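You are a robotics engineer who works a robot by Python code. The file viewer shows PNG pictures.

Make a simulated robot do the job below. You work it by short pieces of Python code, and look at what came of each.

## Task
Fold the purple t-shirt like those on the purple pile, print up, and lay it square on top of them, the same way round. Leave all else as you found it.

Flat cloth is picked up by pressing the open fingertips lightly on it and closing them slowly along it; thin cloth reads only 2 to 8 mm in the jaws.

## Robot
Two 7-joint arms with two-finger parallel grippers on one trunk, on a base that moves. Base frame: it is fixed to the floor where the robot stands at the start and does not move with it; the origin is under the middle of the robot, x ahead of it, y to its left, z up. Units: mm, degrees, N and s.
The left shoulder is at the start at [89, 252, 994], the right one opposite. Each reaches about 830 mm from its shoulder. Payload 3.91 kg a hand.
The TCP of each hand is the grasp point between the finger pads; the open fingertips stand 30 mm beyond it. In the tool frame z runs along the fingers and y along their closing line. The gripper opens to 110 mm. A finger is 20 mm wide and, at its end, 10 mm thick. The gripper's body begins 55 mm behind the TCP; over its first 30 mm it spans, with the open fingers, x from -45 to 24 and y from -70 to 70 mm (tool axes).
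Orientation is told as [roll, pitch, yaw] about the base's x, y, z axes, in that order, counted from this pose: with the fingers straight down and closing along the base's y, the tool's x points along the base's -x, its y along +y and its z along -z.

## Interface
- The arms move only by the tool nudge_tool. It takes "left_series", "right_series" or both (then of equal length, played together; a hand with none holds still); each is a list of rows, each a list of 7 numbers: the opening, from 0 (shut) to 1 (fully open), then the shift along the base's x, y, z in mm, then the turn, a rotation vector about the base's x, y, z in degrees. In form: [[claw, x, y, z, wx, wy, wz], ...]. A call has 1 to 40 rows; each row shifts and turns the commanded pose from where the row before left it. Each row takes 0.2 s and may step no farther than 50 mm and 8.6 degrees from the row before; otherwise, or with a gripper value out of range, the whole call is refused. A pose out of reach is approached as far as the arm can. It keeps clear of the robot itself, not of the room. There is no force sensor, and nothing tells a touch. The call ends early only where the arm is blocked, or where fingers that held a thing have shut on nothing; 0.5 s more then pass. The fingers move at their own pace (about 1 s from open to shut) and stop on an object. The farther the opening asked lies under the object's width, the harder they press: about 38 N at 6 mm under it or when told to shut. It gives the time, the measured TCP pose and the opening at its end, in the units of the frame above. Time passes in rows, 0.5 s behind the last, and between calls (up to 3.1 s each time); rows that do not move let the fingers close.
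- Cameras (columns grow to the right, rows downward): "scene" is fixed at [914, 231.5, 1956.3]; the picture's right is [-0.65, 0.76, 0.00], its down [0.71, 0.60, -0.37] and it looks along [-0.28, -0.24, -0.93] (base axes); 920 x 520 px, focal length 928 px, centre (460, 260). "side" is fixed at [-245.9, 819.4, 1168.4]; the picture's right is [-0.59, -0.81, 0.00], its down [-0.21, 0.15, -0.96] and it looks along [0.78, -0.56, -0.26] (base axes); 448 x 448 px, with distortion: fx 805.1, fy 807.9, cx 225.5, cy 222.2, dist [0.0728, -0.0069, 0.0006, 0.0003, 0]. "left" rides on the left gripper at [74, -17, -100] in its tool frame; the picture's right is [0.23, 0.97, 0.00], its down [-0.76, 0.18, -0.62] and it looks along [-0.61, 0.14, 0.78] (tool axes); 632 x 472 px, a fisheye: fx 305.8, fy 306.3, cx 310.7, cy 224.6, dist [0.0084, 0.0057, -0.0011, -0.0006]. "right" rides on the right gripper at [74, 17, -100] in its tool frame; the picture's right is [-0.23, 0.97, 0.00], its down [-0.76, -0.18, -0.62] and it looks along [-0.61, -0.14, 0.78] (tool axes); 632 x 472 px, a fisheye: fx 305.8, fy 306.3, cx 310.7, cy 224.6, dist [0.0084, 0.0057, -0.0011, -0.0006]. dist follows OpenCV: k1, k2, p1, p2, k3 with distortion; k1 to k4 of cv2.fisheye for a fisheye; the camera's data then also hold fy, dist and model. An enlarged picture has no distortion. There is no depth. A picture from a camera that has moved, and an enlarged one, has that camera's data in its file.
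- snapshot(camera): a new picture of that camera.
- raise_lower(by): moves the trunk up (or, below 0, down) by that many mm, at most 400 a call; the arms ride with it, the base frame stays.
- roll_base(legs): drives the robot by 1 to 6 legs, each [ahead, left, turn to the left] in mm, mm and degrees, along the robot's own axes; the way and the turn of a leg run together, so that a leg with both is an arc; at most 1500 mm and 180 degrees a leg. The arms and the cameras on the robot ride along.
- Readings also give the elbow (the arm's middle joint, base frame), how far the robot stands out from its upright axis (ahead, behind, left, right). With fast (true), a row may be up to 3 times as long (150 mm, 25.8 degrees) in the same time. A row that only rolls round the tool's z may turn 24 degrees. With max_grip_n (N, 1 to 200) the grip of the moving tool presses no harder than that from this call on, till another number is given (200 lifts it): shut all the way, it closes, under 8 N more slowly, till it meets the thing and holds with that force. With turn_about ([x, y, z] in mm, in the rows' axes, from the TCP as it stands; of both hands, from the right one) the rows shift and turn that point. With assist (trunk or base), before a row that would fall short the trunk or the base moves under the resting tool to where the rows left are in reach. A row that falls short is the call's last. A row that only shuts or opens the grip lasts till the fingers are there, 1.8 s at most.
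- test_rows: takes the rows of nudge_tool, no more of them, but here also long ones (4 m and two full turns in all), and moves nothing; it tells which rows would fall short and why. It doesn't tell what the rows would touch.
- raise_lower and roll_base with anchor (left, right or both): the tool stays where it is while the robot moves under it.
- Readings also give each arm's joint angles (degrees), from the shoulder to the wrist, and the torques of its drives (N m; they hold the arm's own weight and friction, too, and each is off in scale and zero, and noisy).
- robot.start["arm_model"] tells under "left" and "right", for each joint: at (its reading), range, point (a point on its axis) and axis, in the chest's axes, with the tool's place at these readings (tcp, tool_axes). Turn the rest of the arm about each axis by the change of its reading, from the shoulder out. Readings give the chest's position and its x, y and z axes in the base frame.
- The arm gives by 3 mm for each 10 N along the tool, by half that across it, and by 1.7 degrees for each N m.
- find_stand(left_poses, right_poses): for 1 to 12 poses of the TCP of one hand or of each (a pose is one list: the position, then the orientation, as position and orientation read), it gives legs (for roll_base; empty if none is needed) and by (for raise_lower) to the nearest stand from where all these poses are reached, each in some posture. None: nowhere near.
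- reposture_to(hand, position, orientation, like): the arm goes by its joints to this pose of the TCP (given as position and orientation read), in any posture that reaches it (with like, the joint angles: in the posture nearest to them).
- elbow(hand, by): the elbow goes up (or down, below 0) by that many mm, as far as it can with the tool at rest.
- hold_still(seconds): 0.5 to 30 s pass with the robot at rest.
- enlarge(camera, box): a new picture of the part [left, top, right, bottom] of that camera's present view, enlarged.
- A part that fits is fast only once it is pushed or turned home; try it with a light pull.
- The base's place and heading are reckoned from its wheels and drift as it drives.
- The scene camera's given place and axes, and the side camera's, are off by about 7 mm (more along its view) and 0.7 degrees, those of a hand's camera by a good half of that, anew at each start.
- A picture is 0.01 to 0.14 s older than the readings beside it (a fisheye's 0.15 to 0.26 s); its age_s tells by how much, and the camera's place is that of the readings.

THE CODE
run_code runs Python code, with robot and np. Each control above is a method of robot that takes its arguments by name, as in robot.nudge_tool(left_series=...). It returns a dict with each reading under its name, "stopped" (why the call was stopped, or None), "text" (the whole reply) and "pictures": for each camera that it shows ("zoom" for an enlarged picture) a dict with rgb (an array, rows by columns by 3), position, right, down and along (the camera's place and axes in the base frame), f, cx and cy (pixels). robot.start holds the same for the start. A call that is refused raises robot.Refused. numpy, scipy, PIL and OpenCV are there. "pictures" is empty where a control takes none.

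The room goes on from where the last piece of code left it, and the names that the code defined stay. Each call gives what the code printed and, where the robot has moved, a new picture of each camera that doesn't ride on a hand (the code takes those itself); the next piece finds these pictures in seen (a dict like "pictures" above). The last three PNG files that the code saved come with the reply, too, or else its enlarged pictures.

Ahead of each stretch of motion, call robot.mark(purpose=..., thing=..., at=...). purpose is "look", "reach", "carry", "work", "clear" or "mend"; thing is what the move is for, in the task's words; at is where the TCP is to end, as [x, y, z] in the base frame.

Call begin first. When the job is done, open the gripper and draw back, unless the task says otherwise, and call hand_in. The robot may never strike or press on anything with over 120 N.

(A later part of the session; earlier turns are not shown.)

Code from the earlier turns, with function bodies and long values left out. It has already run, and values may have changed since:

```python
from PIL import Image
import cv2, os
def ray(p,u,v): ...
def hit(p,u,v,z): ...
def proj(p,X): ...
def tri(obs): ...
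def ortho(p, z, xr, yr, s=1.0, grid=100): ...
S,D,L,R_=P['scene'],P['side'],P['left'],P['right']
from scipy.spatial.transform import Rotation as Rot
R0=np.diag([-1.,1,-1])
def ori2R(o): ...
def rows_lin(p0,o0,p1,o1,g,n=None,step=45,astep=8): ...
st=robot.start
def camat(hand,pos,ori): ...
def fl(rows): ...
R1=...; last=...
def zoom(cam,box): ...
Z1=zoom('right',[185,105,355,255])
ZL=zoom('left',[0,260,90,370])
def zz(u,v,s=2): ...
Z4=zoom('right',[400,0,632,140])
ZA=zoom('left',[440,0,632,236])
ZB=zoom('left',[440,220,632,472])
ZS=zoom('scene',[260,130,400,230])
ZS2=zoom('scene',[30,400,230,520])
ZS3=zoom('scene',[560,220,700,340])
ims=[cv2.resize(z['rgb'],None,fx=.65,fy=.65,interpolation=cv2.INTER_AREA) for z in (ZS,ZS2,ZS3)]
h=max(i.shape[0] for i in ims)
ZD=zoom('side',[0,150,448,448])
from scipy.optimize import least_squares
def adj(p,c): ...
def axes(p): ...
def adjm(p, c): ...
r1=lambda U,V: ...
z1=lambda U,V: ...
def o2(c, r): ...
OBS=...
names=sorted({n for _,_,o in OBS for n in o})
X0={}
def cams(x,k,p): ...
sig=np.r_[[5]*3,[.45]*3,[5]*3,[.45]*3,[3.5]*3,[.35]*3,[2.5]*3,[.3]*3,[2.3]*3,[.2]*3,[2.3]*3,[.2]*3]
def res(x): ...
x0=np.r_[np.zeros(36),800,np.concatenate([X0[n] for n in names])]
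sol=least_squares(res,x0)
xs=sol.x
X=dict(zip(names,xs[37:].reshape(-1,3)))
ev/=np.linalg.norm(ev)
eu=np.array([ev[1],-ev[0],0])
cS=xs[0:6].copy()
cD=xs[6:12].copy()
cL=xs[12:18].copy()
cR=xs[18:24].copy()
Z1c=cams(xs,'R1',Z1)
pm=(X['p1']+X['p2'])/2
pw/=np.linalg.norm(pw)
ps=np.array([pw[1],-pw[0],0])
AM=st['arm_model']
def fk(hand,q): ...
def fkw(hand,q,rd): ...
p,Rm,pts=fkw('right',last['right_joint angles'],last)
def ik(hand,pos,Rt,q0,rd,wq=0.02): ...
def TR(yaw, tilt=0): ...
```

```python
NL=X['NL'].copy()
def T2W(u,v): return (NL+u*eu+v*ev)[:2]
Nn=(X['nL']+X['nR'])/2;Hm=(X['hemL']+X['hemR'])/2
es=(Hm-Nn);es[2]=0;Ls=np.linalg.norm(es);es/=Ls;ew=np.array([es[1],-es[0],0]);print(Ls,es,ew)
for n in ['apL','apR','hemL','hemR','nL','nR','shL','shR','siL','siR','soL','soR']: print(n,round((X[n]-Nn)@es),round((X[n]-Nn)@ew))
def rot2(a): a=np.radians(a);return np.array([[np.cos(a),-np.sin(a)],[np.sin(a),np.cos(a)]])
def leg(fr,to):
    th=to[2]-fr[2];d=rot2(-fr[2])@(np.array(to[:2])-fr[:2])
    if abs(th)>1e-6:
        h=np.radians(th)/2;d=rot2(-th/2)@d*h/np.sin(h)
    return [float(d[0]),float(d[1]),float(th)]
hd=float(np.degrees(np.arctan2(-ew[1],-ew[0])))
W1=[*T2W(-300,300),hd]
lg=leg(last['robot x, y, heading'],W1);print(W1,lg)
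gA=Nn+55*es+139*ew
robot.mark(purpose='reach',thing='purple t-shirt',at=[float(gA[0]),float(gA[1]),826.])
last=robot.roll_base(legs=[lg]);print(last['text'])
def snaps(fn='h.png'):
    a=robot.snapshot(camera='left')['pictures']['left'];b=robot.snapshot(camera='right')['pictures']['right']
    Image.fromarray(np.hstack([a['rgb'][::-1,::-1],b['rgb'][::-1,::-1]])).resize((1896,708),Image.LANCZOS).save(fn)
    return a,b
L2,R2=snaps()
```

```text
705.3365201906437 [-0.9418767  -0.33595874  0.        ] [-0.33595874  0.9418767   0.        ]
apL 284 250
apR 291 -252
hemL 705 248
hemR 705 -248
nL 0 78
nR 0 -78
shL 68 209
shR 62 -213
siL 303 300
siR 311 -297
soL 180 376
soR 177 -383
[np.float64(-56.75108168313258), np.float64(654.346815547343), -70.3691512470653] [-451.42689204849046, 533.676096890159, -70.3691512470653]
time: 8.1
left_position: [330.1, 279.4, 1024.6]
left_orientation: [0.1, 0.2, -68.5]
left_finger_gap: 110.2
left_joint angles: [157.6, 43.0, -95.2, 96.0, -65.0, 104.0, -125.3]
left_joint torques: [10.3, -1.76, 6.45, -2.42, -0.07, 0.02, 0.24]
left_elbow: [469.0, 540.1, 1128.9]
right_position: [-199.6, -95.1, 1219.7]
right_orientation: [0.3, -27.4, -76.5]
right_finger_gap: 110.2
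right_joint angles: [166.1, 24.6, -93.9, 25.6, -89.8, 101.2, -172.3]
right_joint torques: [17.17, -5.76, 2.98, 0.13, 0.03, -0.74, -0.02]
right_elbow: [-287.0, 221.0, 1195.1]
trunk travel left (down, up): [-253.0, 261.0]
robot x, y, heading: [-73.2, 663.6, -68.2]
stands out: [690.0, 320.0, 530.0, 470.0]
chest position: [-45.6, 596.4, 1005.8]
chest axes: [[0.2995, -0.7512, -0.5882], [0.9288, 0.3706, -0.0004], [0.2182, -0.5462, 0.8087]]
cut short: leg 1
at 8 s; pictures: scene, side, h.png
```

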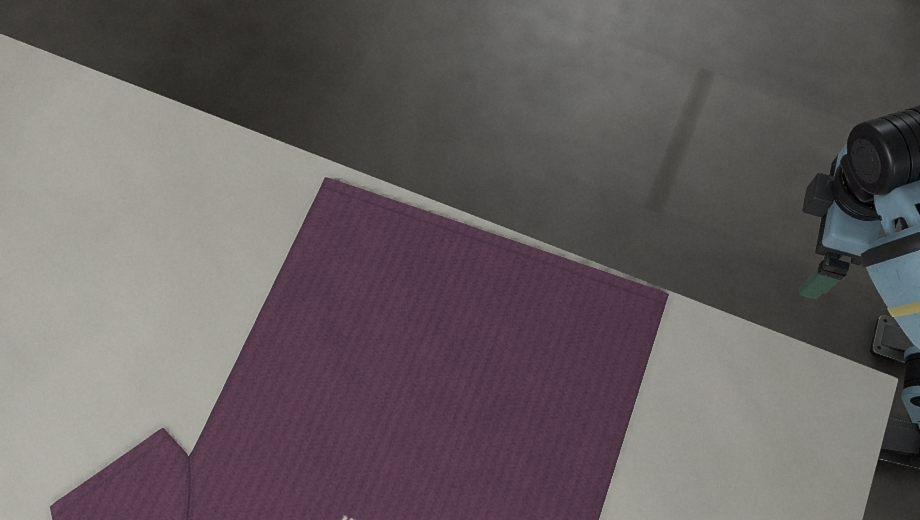

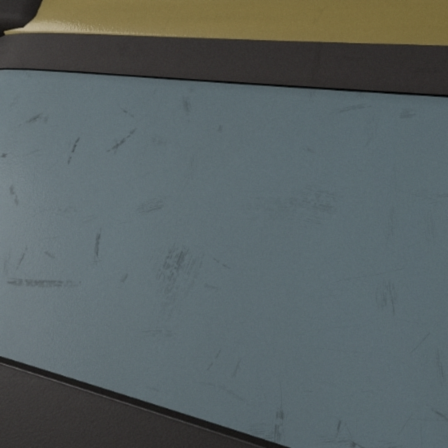

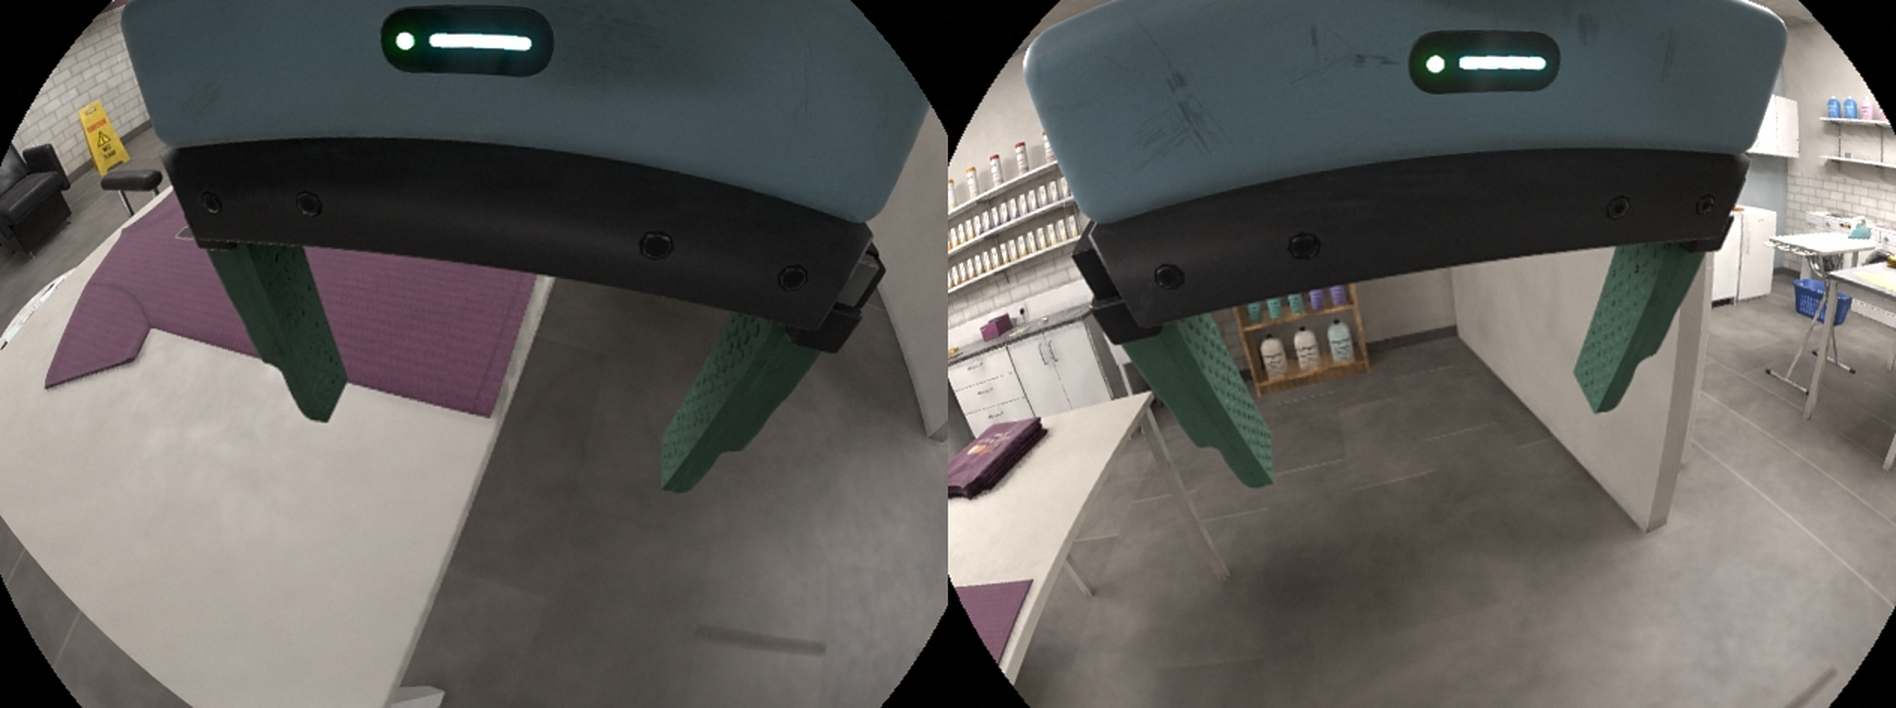

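```python
print({k:v for k,v in last.items() if k not in('pictures','text')})
L2c=adjm(L2,cL);R2c=adjm(R2,cR)
def hp(U,V): return (632-U/1.5,472-V/1.5)
for n,(U,V) in {'hemL':(490,417),'apL':(151,328),'siL':(137,356),'soL':(45,387)}.items(): print(n,hit(L2c,*hp(U,V),799).round(),X[n].round())
for n,(U,V,z) in {'hemR':(1033-948,580,799),'NR':(1150-948,393,796)}.items(): print(n,hit(R2c,*hp(U,V),z).round(),X[n].round())
print('wall end',hit(R2c,*hp(1648-948,530),0),hit(R2c,*hp(1668-948,525),0),hit(R2c,*hp(1457-948,338),0))
print('shelf',hit(R2c,*hp(1258-948,393),0),hit(R2c,*hp(1367-948,371),0))
b=np.array(last['robot x, y, heading']);print('u,v',(b[:2]-NL[:2])@eu[:2],(b[:2]-NL[:2])@ev[:2])
Image.fromarray(zoom('scene',[720,100,920,520])['rgb']).save('z1.png')
```

```text
{'stopped': None, 'time': 8.1, 'left_position': [330.1, 279.4, 1024.6], 'left_orientation': [0.1, 0.2, -68.5], 'left_finger_gap': 110.2, 'left_joint angles': [157.6, 43.0, -95.2, 96.0, -65.0, 104.0, -125.3], 'left_joint torques': [10.3, -1.76, 6.45, -2.42, -0.07, 0.02, 0.24], 'left_elbow': [469.0, 540.1, 1128.9], 'right_position': [-199.6, -95.1, 1219.7], 'right_orientation': [0.3, -27.4, -76.5], 'right_finger_gap': 110.2, 'right_joint angles': [166.1, 24.6, -93.9, 25.6, -89.8, 101.2, -172.3], 'right_joint torques': [17.17, -5.76, 2.98, 0.13, 0.03, -0.74, -0.02], 'right_elbow': [-287.0, 221.0, 1195.1], 'trunk travel left (down, up)': [-253.0, 261.0], 'robot x, y, heading': [-73.2, 663.6, -68.2], 'stands out': [690.0, 320.0, 530.0, 470.0], 'chest position': [-45.6, 596.4, 1005.8], 'chest axes': [[0.2995, -0.7512, -0.5882], [0.9288, 0.3706, -0.0004], [0.2182, -0.5462, 0.8087]], 'cut short': 'leg 1'}
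hemL [407. 166. 799.] [416. 162. 800.]
apL [806. 304. 799.] [812. 305. 799.]
siL [779. 339. 799.] [777. 346. 800.]
soL [876. 465. 799.] [867. 459. 800.]
hemR [ 566. -302.  799.] [ 582. -305.  801.]
NR [  770. -1073.   796.] [  797. -1085.   796.]
wall end [ -855.96271554 -1156.57058161     0.        ] [ -944.49749295 -1163.53329522     0.        ] [ -165.36051474 -3373.73864525     0.        ]
shelf [ 1257.21969731 -2694.31830356     0.        ] [  483.04461545 -2895.51669376     0.        ]
u,v -312.9722781103672 313.70796618529374
at 8 s; pictures: z1.png
```

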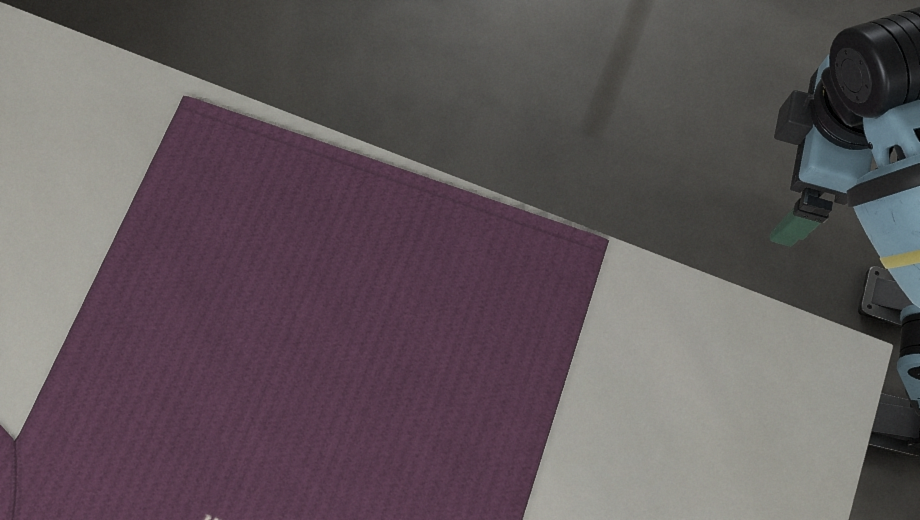

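```python
W2=[*T2W(235,305),hd];Mg=Nn+370*es+139*ew;W3=[*(Mg+640*ew)[:2],hd]
lgs=[leg(last['robot x, y, heading'],W2),leg(W2,W3)];print(lgs)
last=robot.roll_base(legs=lgs);print(last['text'])
L3,R3=snaps()
b=np.array(last['robot x, y, heading']);print('u,v',(b[:2]-NL[:2])@eu[:2],(b[:2]-NL[:2])@ev[:2],W3)
```

```text
[[42.10381527636955, 546.4545649717921, -2.169151247065301], [73.95487852976393, 80.20036479745855, 0.0]]
time: 14.8
left_position: [950.4, 376.7, 1024.1]
left_orientation: [0.1, 0.3, -70.7]
left_finger_gap: 110.2
left_joint angles: [157.6, 43.0, -95.2, 96.0, -65.0, 104.0, -125.3]
left_joint torques: [10.26, -1.5, 6.39, -2.46, -0.03, 0.04, 0.22]
left_elbow: [1099.2, 633.1, 1129.0]
right_position: [407.1, 22.7, 1219.0]
right_orientation: [0.2, -27.4, -78.7]
right_finger_gap: 110.2
right_joint angles: [166.1, 24.5, -93.9, 25.6, -89.8, 101.3, -172.3]
right_joint torques: [17.24, -6.32, 2.85, 0.25, -0.02, -0.72, -0.02]
right_elbow: [331.1, 343.1, 1194.9]
trunk travel left (down, up): [-253.0, 261.0]
robot x, y, heading: [563.6, 776.9, -70.6]
stands out: [690.0, 320.0, 530.0, 470.0]
chest position: [587.2, 708.0, 1005.7]
chest axes: [[0.2702, -0.7617, -0.5889], [0.9424, 0.3346, -0.0003], [0.1973, -0.5549, 0.8082]]
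u,v 328.8247598468041 233.41044399811042 [np.float64(553.1721143215291), np.float64(774.7922366796463), -70.3691512470653]
at 15 s; pictures: scene, side, h.png
```

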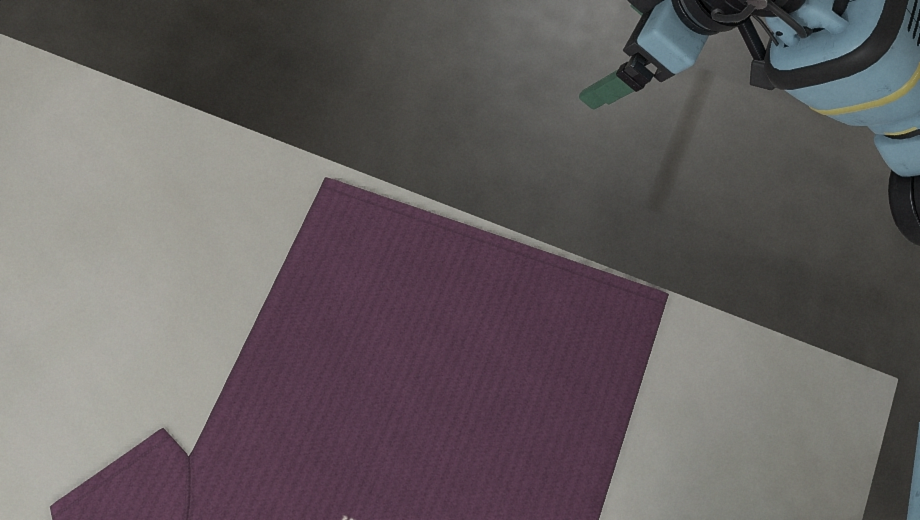

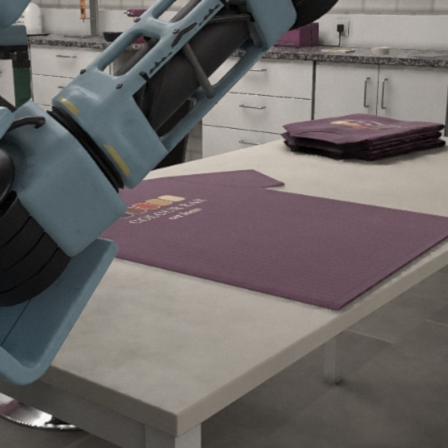

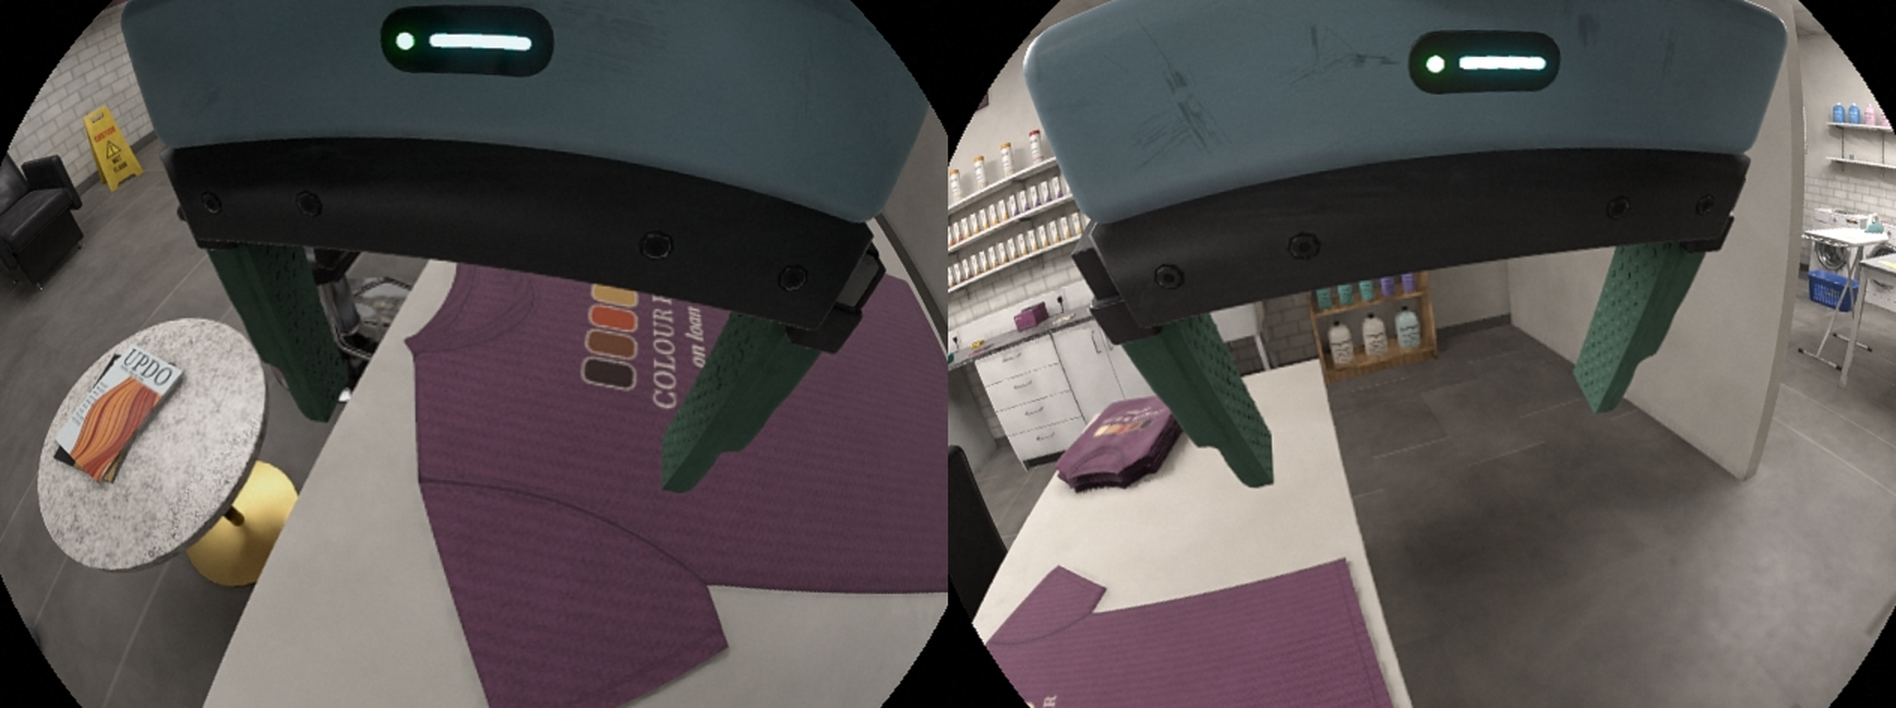

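```python
ZP_R=zoom('right',[465,130,575,220]);ZP_D=zoom('side',[275,95,448,185])
Image.fromarray(np.hstack([ZP_R['rgb'][::-1,::-1],cv2.resize(ZP_D['rgb'],(632,632))])).save('z1.png')
def setB(rd):
    global BP,BH,BR
    b=rd['robot x, y, heading'];BP=np.array([b[0],b[1],0.]);BH=b[2];BR=Rot.from_euler('z',BH,degrees=True).as_matrix()
def W(p): return BP+BR@np.array(p,float)
def Lc(p): return BR.T@(np.array(p,float)-BP)
def loc(p):
    q=dict(p);q['position']=Lc(p['position'])
    for k in('right','down','along'):q[k]=BR.T@np.array(p[k])
    return q
setB(last)
L3c=loc(adjm(L3,cL));R3c=loc(adjm(R3,cR))
for n,(U,V) in {'nL':(405,342),'shL':(419,481),'apL':(708,584),'siL':(729,646),'hemR':(906,281)}.items(): print(n,hit(L3c,*hp(U,V),799).round(),Lc(X[n]).round())
for n,(U,V,z) in {'hemR':(1345-948,559,799),'apR':(1093-948,612,799),'siR':(1106-948,587,799),'soR':(1059-948,565,799),'NR':(1320-948,360,796)}.items(): print(n,hit(R3c,*hp(U,V),z).round(),Lc(X[n]).round())
print(Lc(X['hemL']),Lc(gA),Lc(Nn+685*es+139*ew))
rdl=dict(last);rdl['chest position']=Lc(last['chest position']);rdl['chest axes']=(BR.T@np.array(last['chest axes']).T).T
for hand,sg in(('left',1),('right',-1)):
    q=np.array([136,46,-101,84,-83,87,126.])
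    for pos,t in [([640,310*sg,900],0),([640,310*sg,826],0),([700,310*sg,1065],15),([560,310*sg,940],20),([420,310*sg,835],25),([615,310*sg,826],0),([400,310*sg,1065],0),([615,310*sg,835],-25)]:
        q,e=ik(hand,np.array(pos),TR(-90*sg,t),q,rdl);print('  ',pos,t,q.round(),round(e,1),fkw(hand,q,rdl)[2][3].round())
```

```text
nL [702. 359. 799.] [698. 363. 799.]
shL [568. 301. 799.] [567. 294. 800.]
apL [528.  71. 799.] [528.  77. 799.]
siL [482.  50. 799.] [478.  58. 800.]
hemR [1032. -360.  799.] [1027. -342.  801.]
hemR [1025. -348.  799.] [1027. -342.  801.]
apR [1030.   67.  799.] [1030.   72.  800.]
siR [1082.   53.  799.] [1074.   53.  801.]
soR [1161.  181.  799.] [1160.  187.  801.]
NR [1826. -418.  796.] [1834. -399.  796.]
[ 531.12389789 -343.76096397  800.02581246] [637.25000325 307.04010649 799.41741401] [ 639.788311   -322.95477999  799.41741401]
   [640, 310, 900] 0 [141.  38. -99.  68. -80.  95. 120.] 0.0 [ 359.  435. 1060.]
   [640, 310, 826] 0 [ 134.   40. -101.   71.  -82.   87.  121.] 0.0 [ 361.  442. 1028.]
   [700, 310, 1065] 15 [153.  25. -96.  41. -82.  97. 106.] 0.0 [ 371.  366. 1131.]
   [560, 310, 940] 20 [149.  58. -98. 107. -90.  85. 138.] 0.0 [ 274.  519. 1069.]
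   [420, 310, 835] 25 [ 142.   79. -104.  144. -109.   78.  157.] 0.0 [ 178.  573. 1012.]
   [615, 310, 826] 0 [133.  44. -97.  80. -85.  89. 125.] 0.0 [ 346.  462. 1021.]
   [400, 310, 1065] 0 [164.  61. -87. 111. -58. 115. 148.] 0.0 [ 236.  528. 1111.]
   [615, 310, 835] -25 [ 132.   28. -102.   48.  -72.  110.  110.] 0.0 [ 395.  381. 1019.]
   [640, -310, 900] 0 [141.  39. -99.  69. -80.  95. 120.] 0.0 [ 360. -437. 1060.]
   [640, -310, 826] 0 [ 134.   40. -101.   72.  -82.   87.  121.] 0.0 [ 362. -443. 1028.]
   [700, -310, 1065] 15 [153.  26. -96.  42. -82.  97. 107.] 0.0 [ 371. -369. 1131.]
   [560, -310, 940] 20 [149.  59. -98. 107. -90.  85. 139.] 0.0 [ 275. -521. 1069.]
   [420, -310, 835] 25 [ 142.   79. -104.  144. -110.   78.  157.] 0.0 [ 180. -574. 1012.]
   [615, -310, 826] 0 [133.  44. -97.  80. -85.  88. 125.] 0.0 [ 347. -464. 1021.]
   [400, -310, 1065] 0 [164.  61. -87. 112. -57. 115. 149.] 0.0 [ 237. -529. 1111.]
   [615, -310, 835] -25 [ 132.   28. -102.   48.  -72.  110.  111.] 0.0 [ 396. -384. 1019.]
at 15 s; pictures: z1.png
```

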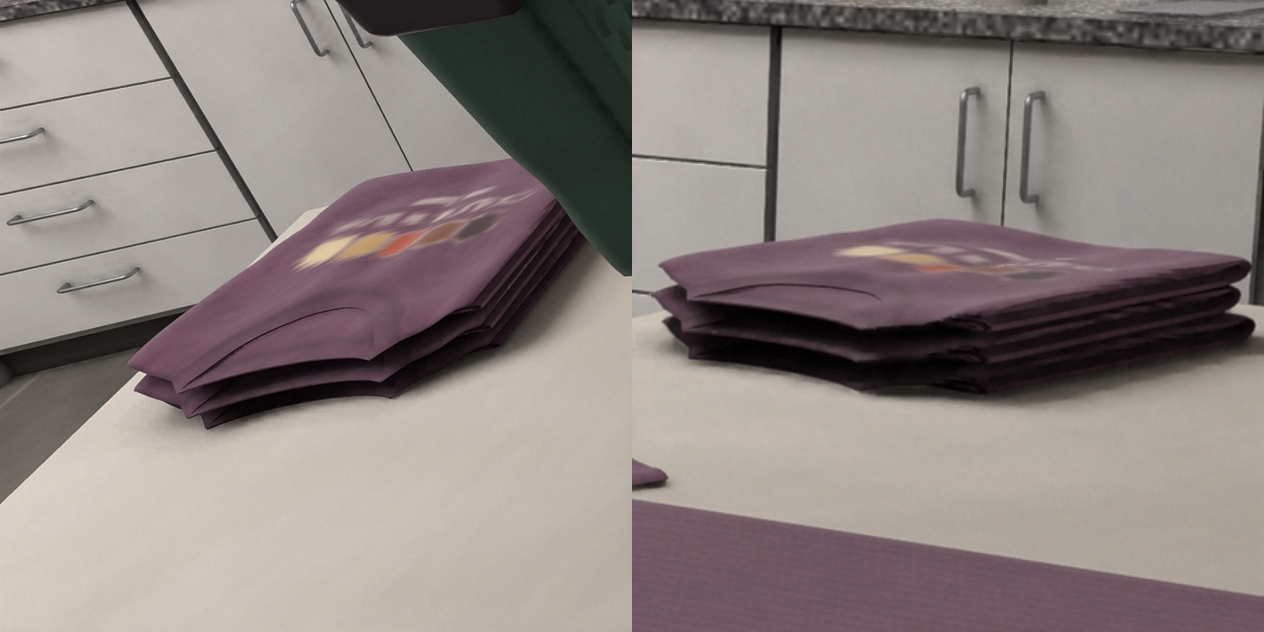

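```python
def cur(hand,rd=None):
    rd=rd or last
    return Lc(rd[hand+'_position']),BR.T@ori2R(rd[hand+'_orientation']).as_matrix()@R0
def mkrows(p0,Rm0,poses):
    # poses: list of (g,pos_local,Rlocal)
    rows=[]
    for g,p,Rm in poses:
        d=BR@(np.array(p,float)-p0);rv=BR@Rot.from_matrix(Rm@Rm0.T).as_rotvec(degrees=True)
        rows.append([float(g),*map(float,d),*map(float,rv)]);p0=np.array(p,float);Rm0=Rm
    return rows
def ease(n): t=np.arange(1,n+1)/n;return t*t*(3-2*t)
CMD={}
def go(PL=None,PR=None,test=False,fromcmd=True,**kw):
    global last
    a={}
    for h,PP in(('left',PL),('right',PR)):
        if PP is not None:
            p0,Rm0=CMD[h] if (fromcmd and h in CMD) else cur(h)
            a[h+'_series']=mkrows(p0,Rm0,PP)
    if test: return robot.test_rows(**a)['text']
    last=robot.nudge_tool(**a,**kw)
    for h,PP in(('left',PL),('right',PR)):
        if PP is not None: CMD[h]=(np.array(PP[-1][1],float),PP[-1][2])
    show();return last
def show():
    ex={k:v for k,v in last.items() if k not in st and k!='pictures'}
    print('t',last['time'],'stopped',last['stopped'],ex,'chest',Lc(last['chest position']).round(1))
    for h in('left','right'):
        p,Rm=cur(h);e=''
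        if h in CMD: e=f"err {(p-CMD[h][0]).round(1)} {Rot.from_matrix(Rm@CMD[h][1].T).as_rotvec(degrees=True).round(1)}"
        print(' ',h,p.round(1),'gap',last[h+'_finger_gap'],e,'q',np.round(last[h+'_joint angles']).tolist(),'tq',last[h+'_joint torques'])
n=34;t=np.arange(1,n+1)/n;e=ease(n)
pl0,Rl0=cur('left');pr0,Rr0=cur('right')
tl=np.array([640,298,905.]);tr=np.array([640,-326,905.])
PL=[(1-.36*a,pl0+(tl-pl0)*b,TR(270*a)) for a,b in zip(t,e)]
PR=[(1-.36*a,pr0+(tr-pr0)*b,TR(-8.3+(-270+8.3)*a,27*(1-b))) for a,b in zip(t,e)]
tx=go(PL,PR,test=True);print(tx)
if tx.startswith('every'):
    robot.mark(purpose='reach',thing='purple t-shirt',at=W([640,298,826]).tolist())
    go(PL,PR);L4,R4=snaps()
```

```text
every row is in reach
Traceback (most recent call last):
  File "code17", line 41, in <module>
    go(PL,PR);L4,R4=snaps()
    ~~^^^^^^^
  File "code17", line 22, in go
    last=robot.nudge_tool(**a,**kw)
Refused: row 1 steps farther than a row can; nothing moved
at 15 s; pictures: scene, side
```

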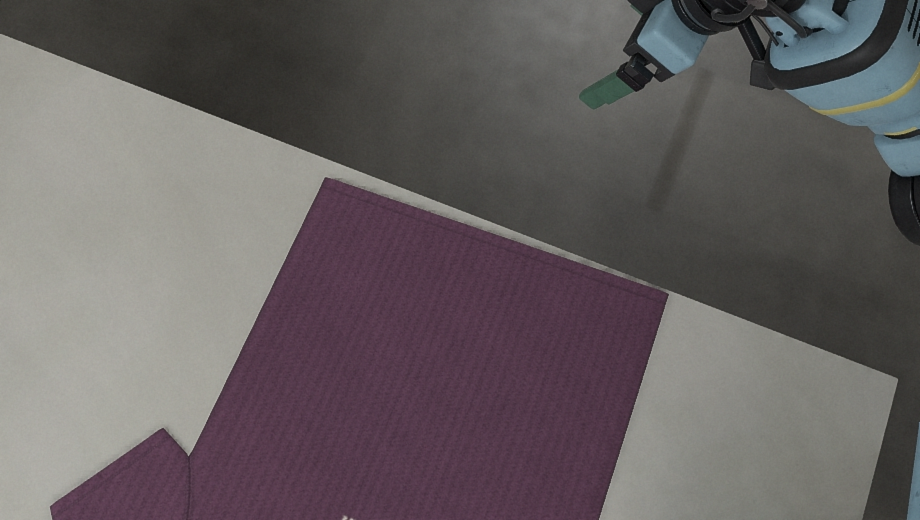

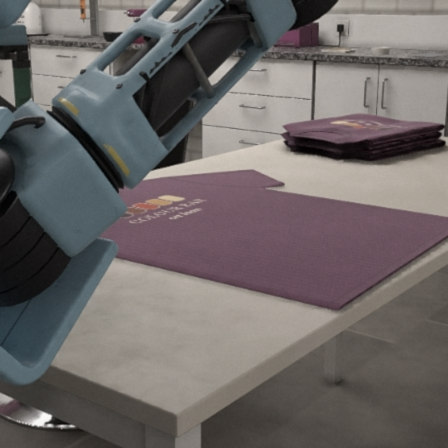

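```python
def Rz(a): return Rot.from_euler('z',a,degrees=True).as_matrix()
def slerp(Ra,Rb,s): return Rot.from_rotvec(s*Rot.from_matrix(Rb@Ra.T).as_rotvec()).as_matrix()@Ra
PR=[(1-.36*a,pr0+(tr-pr0)*b,slerp(Rr0,TR(-8),b)@Rz(262*a)) for a,b in zip(t,e)]
print(np.abs(PR[-1][2]-TR(90)).max(),max(np.linalg.norm(r[4:]) for r in mkrows(pr0,Rr0,PR)),max(np.linalg.norm(r[4:]) for r in mkrows(pl0,Rl0,PL)))
tx=go(PL,PR,test=True);print(tx)
if tx.startswith('every'):
    go(PL,PR);L4,R4=snaps()
```

```text
5.59348717330471e-16 7.797579716119411 8.047643454158747
every row is in reach
t 22.1 stopped None {"left joints allow a turn about the tool's z of": [290.0, -60.0], "right joints allow a turn about the tool's z of": [50.0, -290.0]} chest [ 7.2800e+01 -7.0000e-01  1.0059e+03]
  left [640.3 297.9 906.1] gap 70.0 err [ 0.3 -0.1  1.1] [-0.2  0.1 -0. ] q [152.0, 34.0, -119.0, 68.0, -65.0, 86.0, 118.0] tq [12.99, -1.8, 6.06, -2.94, -0.11, 0.06, 0.2]
  right [ 639.5 -326.4  905.2] gap 70.0 err [-0.5 -0.4  0.2] [-0.1 -0.2 -0.1] q [144.0, 40.0, -104.0, 68.0, -76.0, 93.0, 118.0] tq [18.31, -3.7, 6.57, -1.84, 0.0, -0.07, -0.04]
at 22 s; pictures: scene, side, h.png
```

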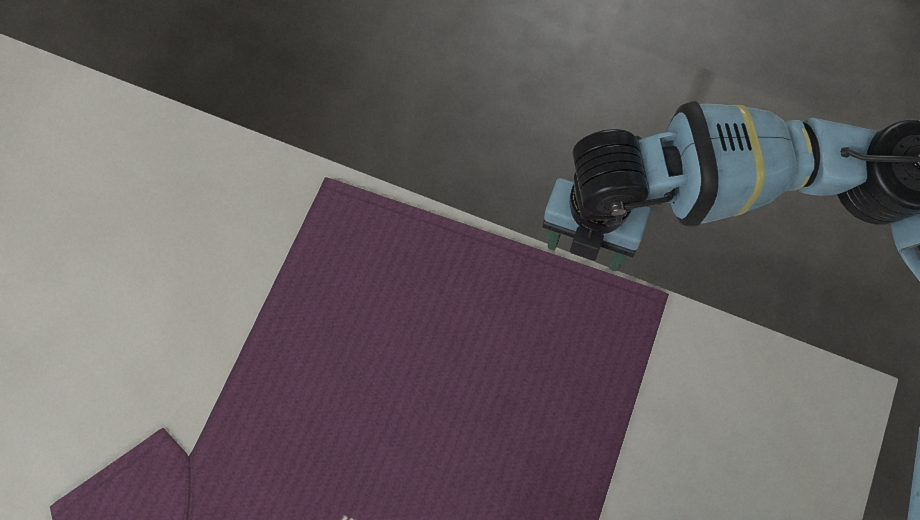

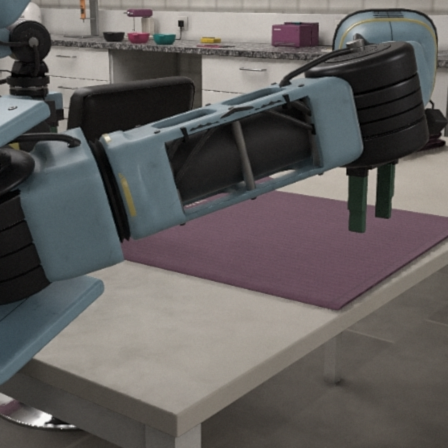

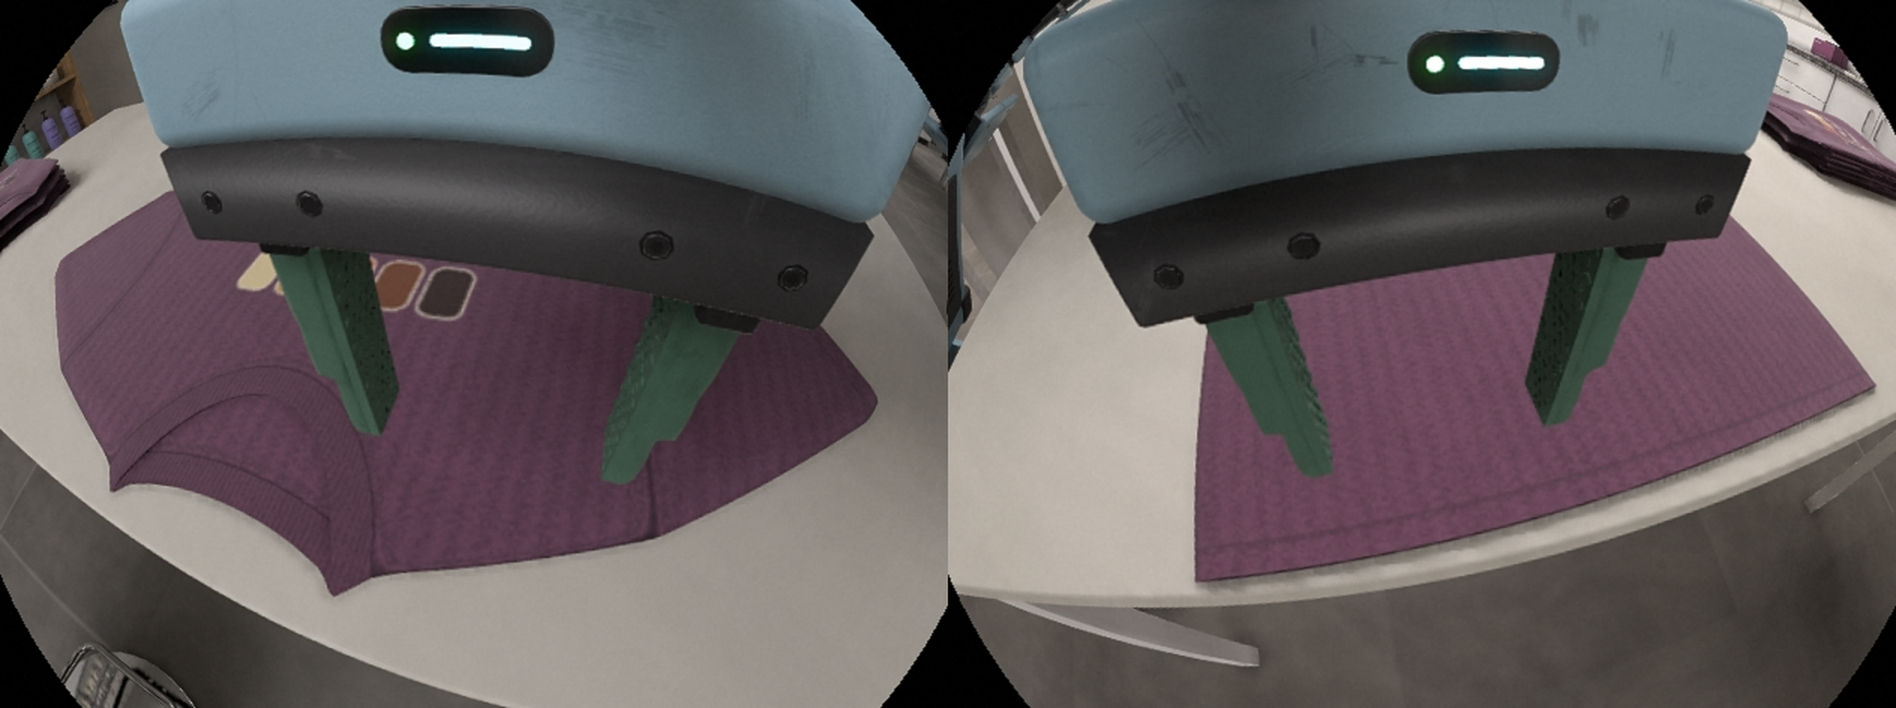

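```python
L4c=loc(adjm(L4,cL));R4c=loc(adjm(R4,cR))
print('nL',tri([(L4c,*hp(334,597)),(L3c,*hp(405,342))]),'shL',tri([(L4c,*hp(655,538)),(L3c,*hp(419,481))]))
print('hemR',tri([(R4c,*hp(1876-948,388)),(R3c,*hp(1345-948,559))]))
for z in(794,799,804):
    a=hit(L4c,*hp(334,597),z);b=hit(L4c,*hp(111,491),z);c=hit(R4c,*hp(1196-948,581),z);d=hit(R4c,*hp(1876-948,388),z)
    print(z,a.round(),b.round(),round(np.linalg.norm(a-b)),c.round(),d.round(),round(np.linalg.norm(c-d)))
# fingertip check
for h,pc in(('left',L4c),('right',R4c)):
    p,Rm=cur(h)
    for sy in(-35,35):
        uv=proj(pc,[p+Rm@[10,sy,30],p+Rm@[-10,sy,30]]);print(h,(np.array([632,472])-uv)*1.5+[948*(h=='right'),0])
a=ortho(L4c,799,(450,1000),(150,420),2,50);b=ortho(R4c,799,(450,1000),(-420,-150),2,50)
Image.fromarray(np.hstack([a,b])).save('o.png')
```

```text
nL (array([693.1, 353. , 811.7]), [np.float64(1.3), np.float64(1.3)]) shL (array([564.2, 296.5, 811.8]), [np.float64(1.9), np.float64(1.9)])
hemR (array([1028.1, -343.7,  793.9]), [np.float64(4.9), np.float64(4.9)])
794 [700. 350. 794.] [862. 349. 794.] 162 [ 518. -336.  794.] [1025. -339.  794.] 506
799 [699. 351. 799.] [856. 349. 799.] 158 [ 521. -338.  799.] [1015. -341.  799.] 495
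804 [697. 351. 804.] [851. 350. 804.] 154 [ 523. -339.  804.] [1006. -342.  804.] 483
left [[597.27503899 490.01340847]
 [603.33295781 435.12337473]]
left [[379.13863616 444.4037826 ]
 [399.40613627 395.43361845]]
right [[1538.99809241  445.51889957]
 [1519.38101551  398.45091925]]
right [[1331.18519732  490.16425597]
 [1324.24924803  437.42152431]]
at 22 s; pictures: o.png
```

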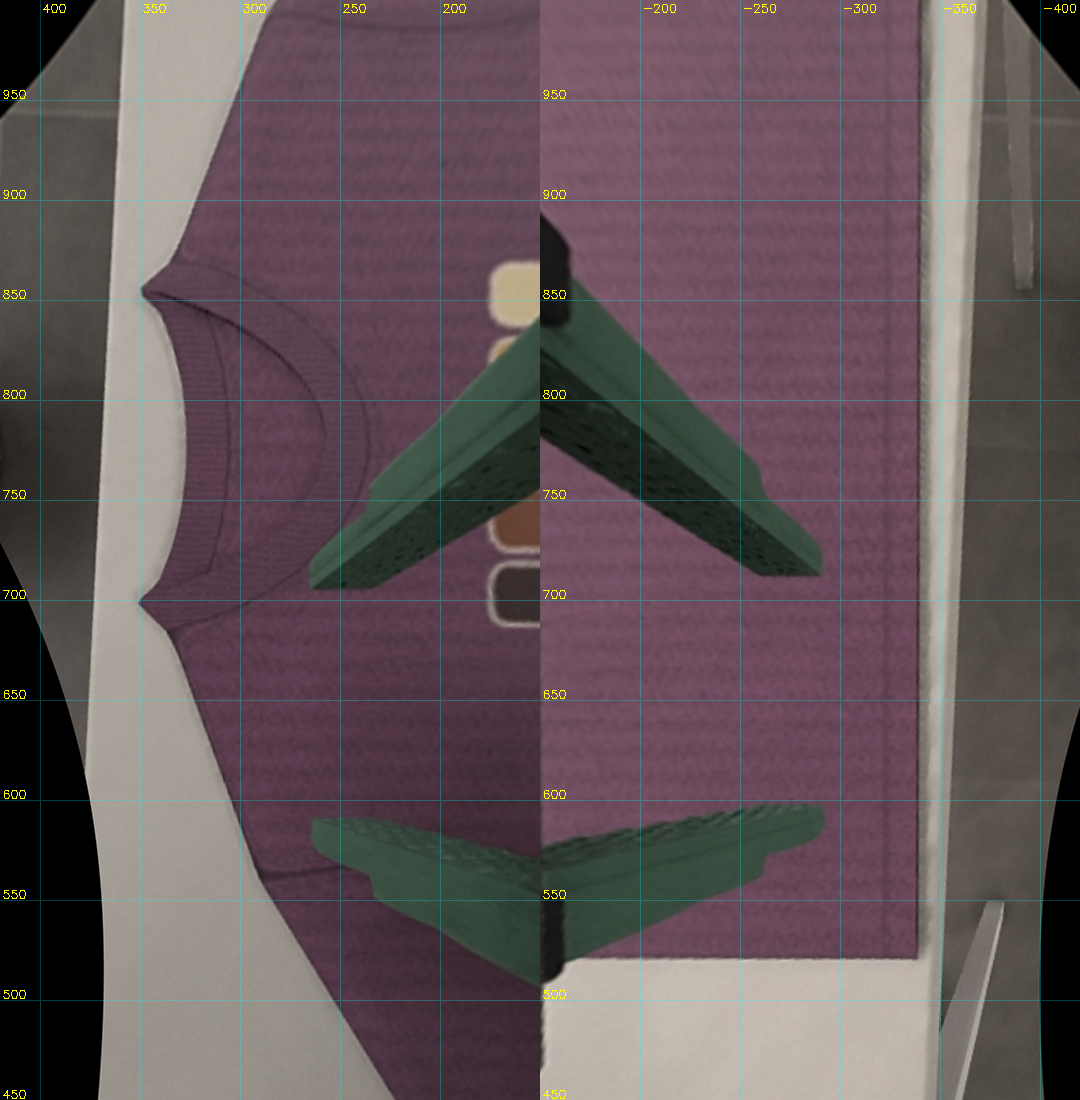

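```python
ZF={}
ims=[]
for h,U0 in(('left',0),('right',948)):
    cs=[(385,415),(620,460)] if h=='left' else [(1315-948,450),(1545-948,405)]
    for i,(U,V) in enumerate(cs):
        u,v=hp(U,V);z=zoom(h,[u-40,v-40,u+40,v+40]);ZF[h,i]=z
        im=(255*(z['rgb']/255.)**0.6).astype(np.uint8).copy()
        p,Rm=cur(h);zl=loc(z)
        for sy in(-35,35):
            for sx in(-10,10):
                q=proj(zl,p+Rm@[sx,sy,30]);cv2.circle(im,(int(q[0]),int(q[1])),3,(255,255,0),-1)
        ims.append(im)
Image.fromarray(np.vstack([np.hstack(ims[:2]),np.hstack(ims[2:])])).save('z1.png')
rd4=last
```

```text
at 22 s; pictures: z1.png
```

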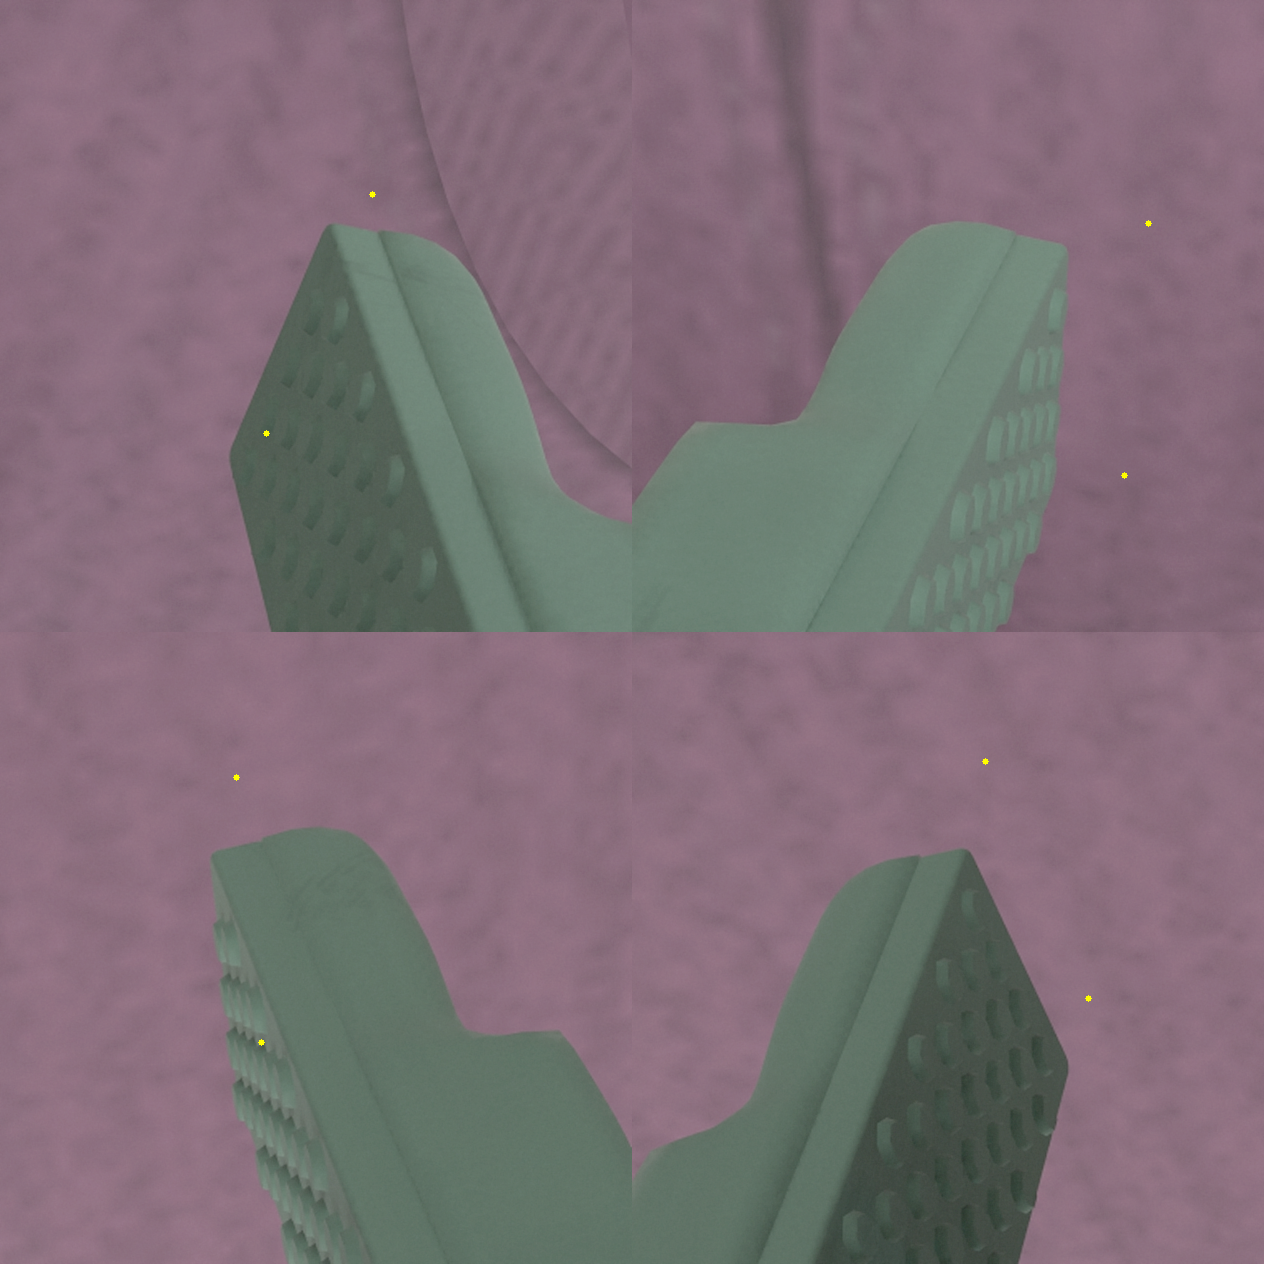

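```python
ZD4=zoom('side',[335,170,410,245]);ZS4=zoom('scene',[520,215,660,295])
a=(255*(ZD4['rgb']/255.)**0.6).astype(np.uint8);b=(255*(ZS4['rgb']/255.)**0.6).astype(np.uint8)
im=np.zeros((520,448+920,3),np.uint8);im[:448,:448]=a;im[:,448:]=b
p,Rm=cur('right')
for z,c,ox in((ZD4,cD,0),(ZS4,cS,448)):
    for sy in(-35,35):
        for sx in(-10,10):
            q=proj(adjm(z,c),W(p+Rm@[sx,sy,30]));print(sx,sy,q.round());cv2.circle(im,(int(q[0])+ox,int(q[1])),2,(255,255,0),-1)
Image.fromarray(im).save('z1.png')
print(ZD4['along'],D['along'])
```

```text
-10 -35 [219. 298.]
10 -35 [302. 312.]
-10 35 [ 80. 370.]
10 35 [165. 385.]
-10 -35 [286. 256.]
10 -35 [318. 167.]
-10 35 [630. 374.]
10 35 [661. 284.]
[ 0.7817 -0.5649 -0.2641] [ 0.7817 -0.5649 -0.2641]
at 22 s; pictures: z1.png
```

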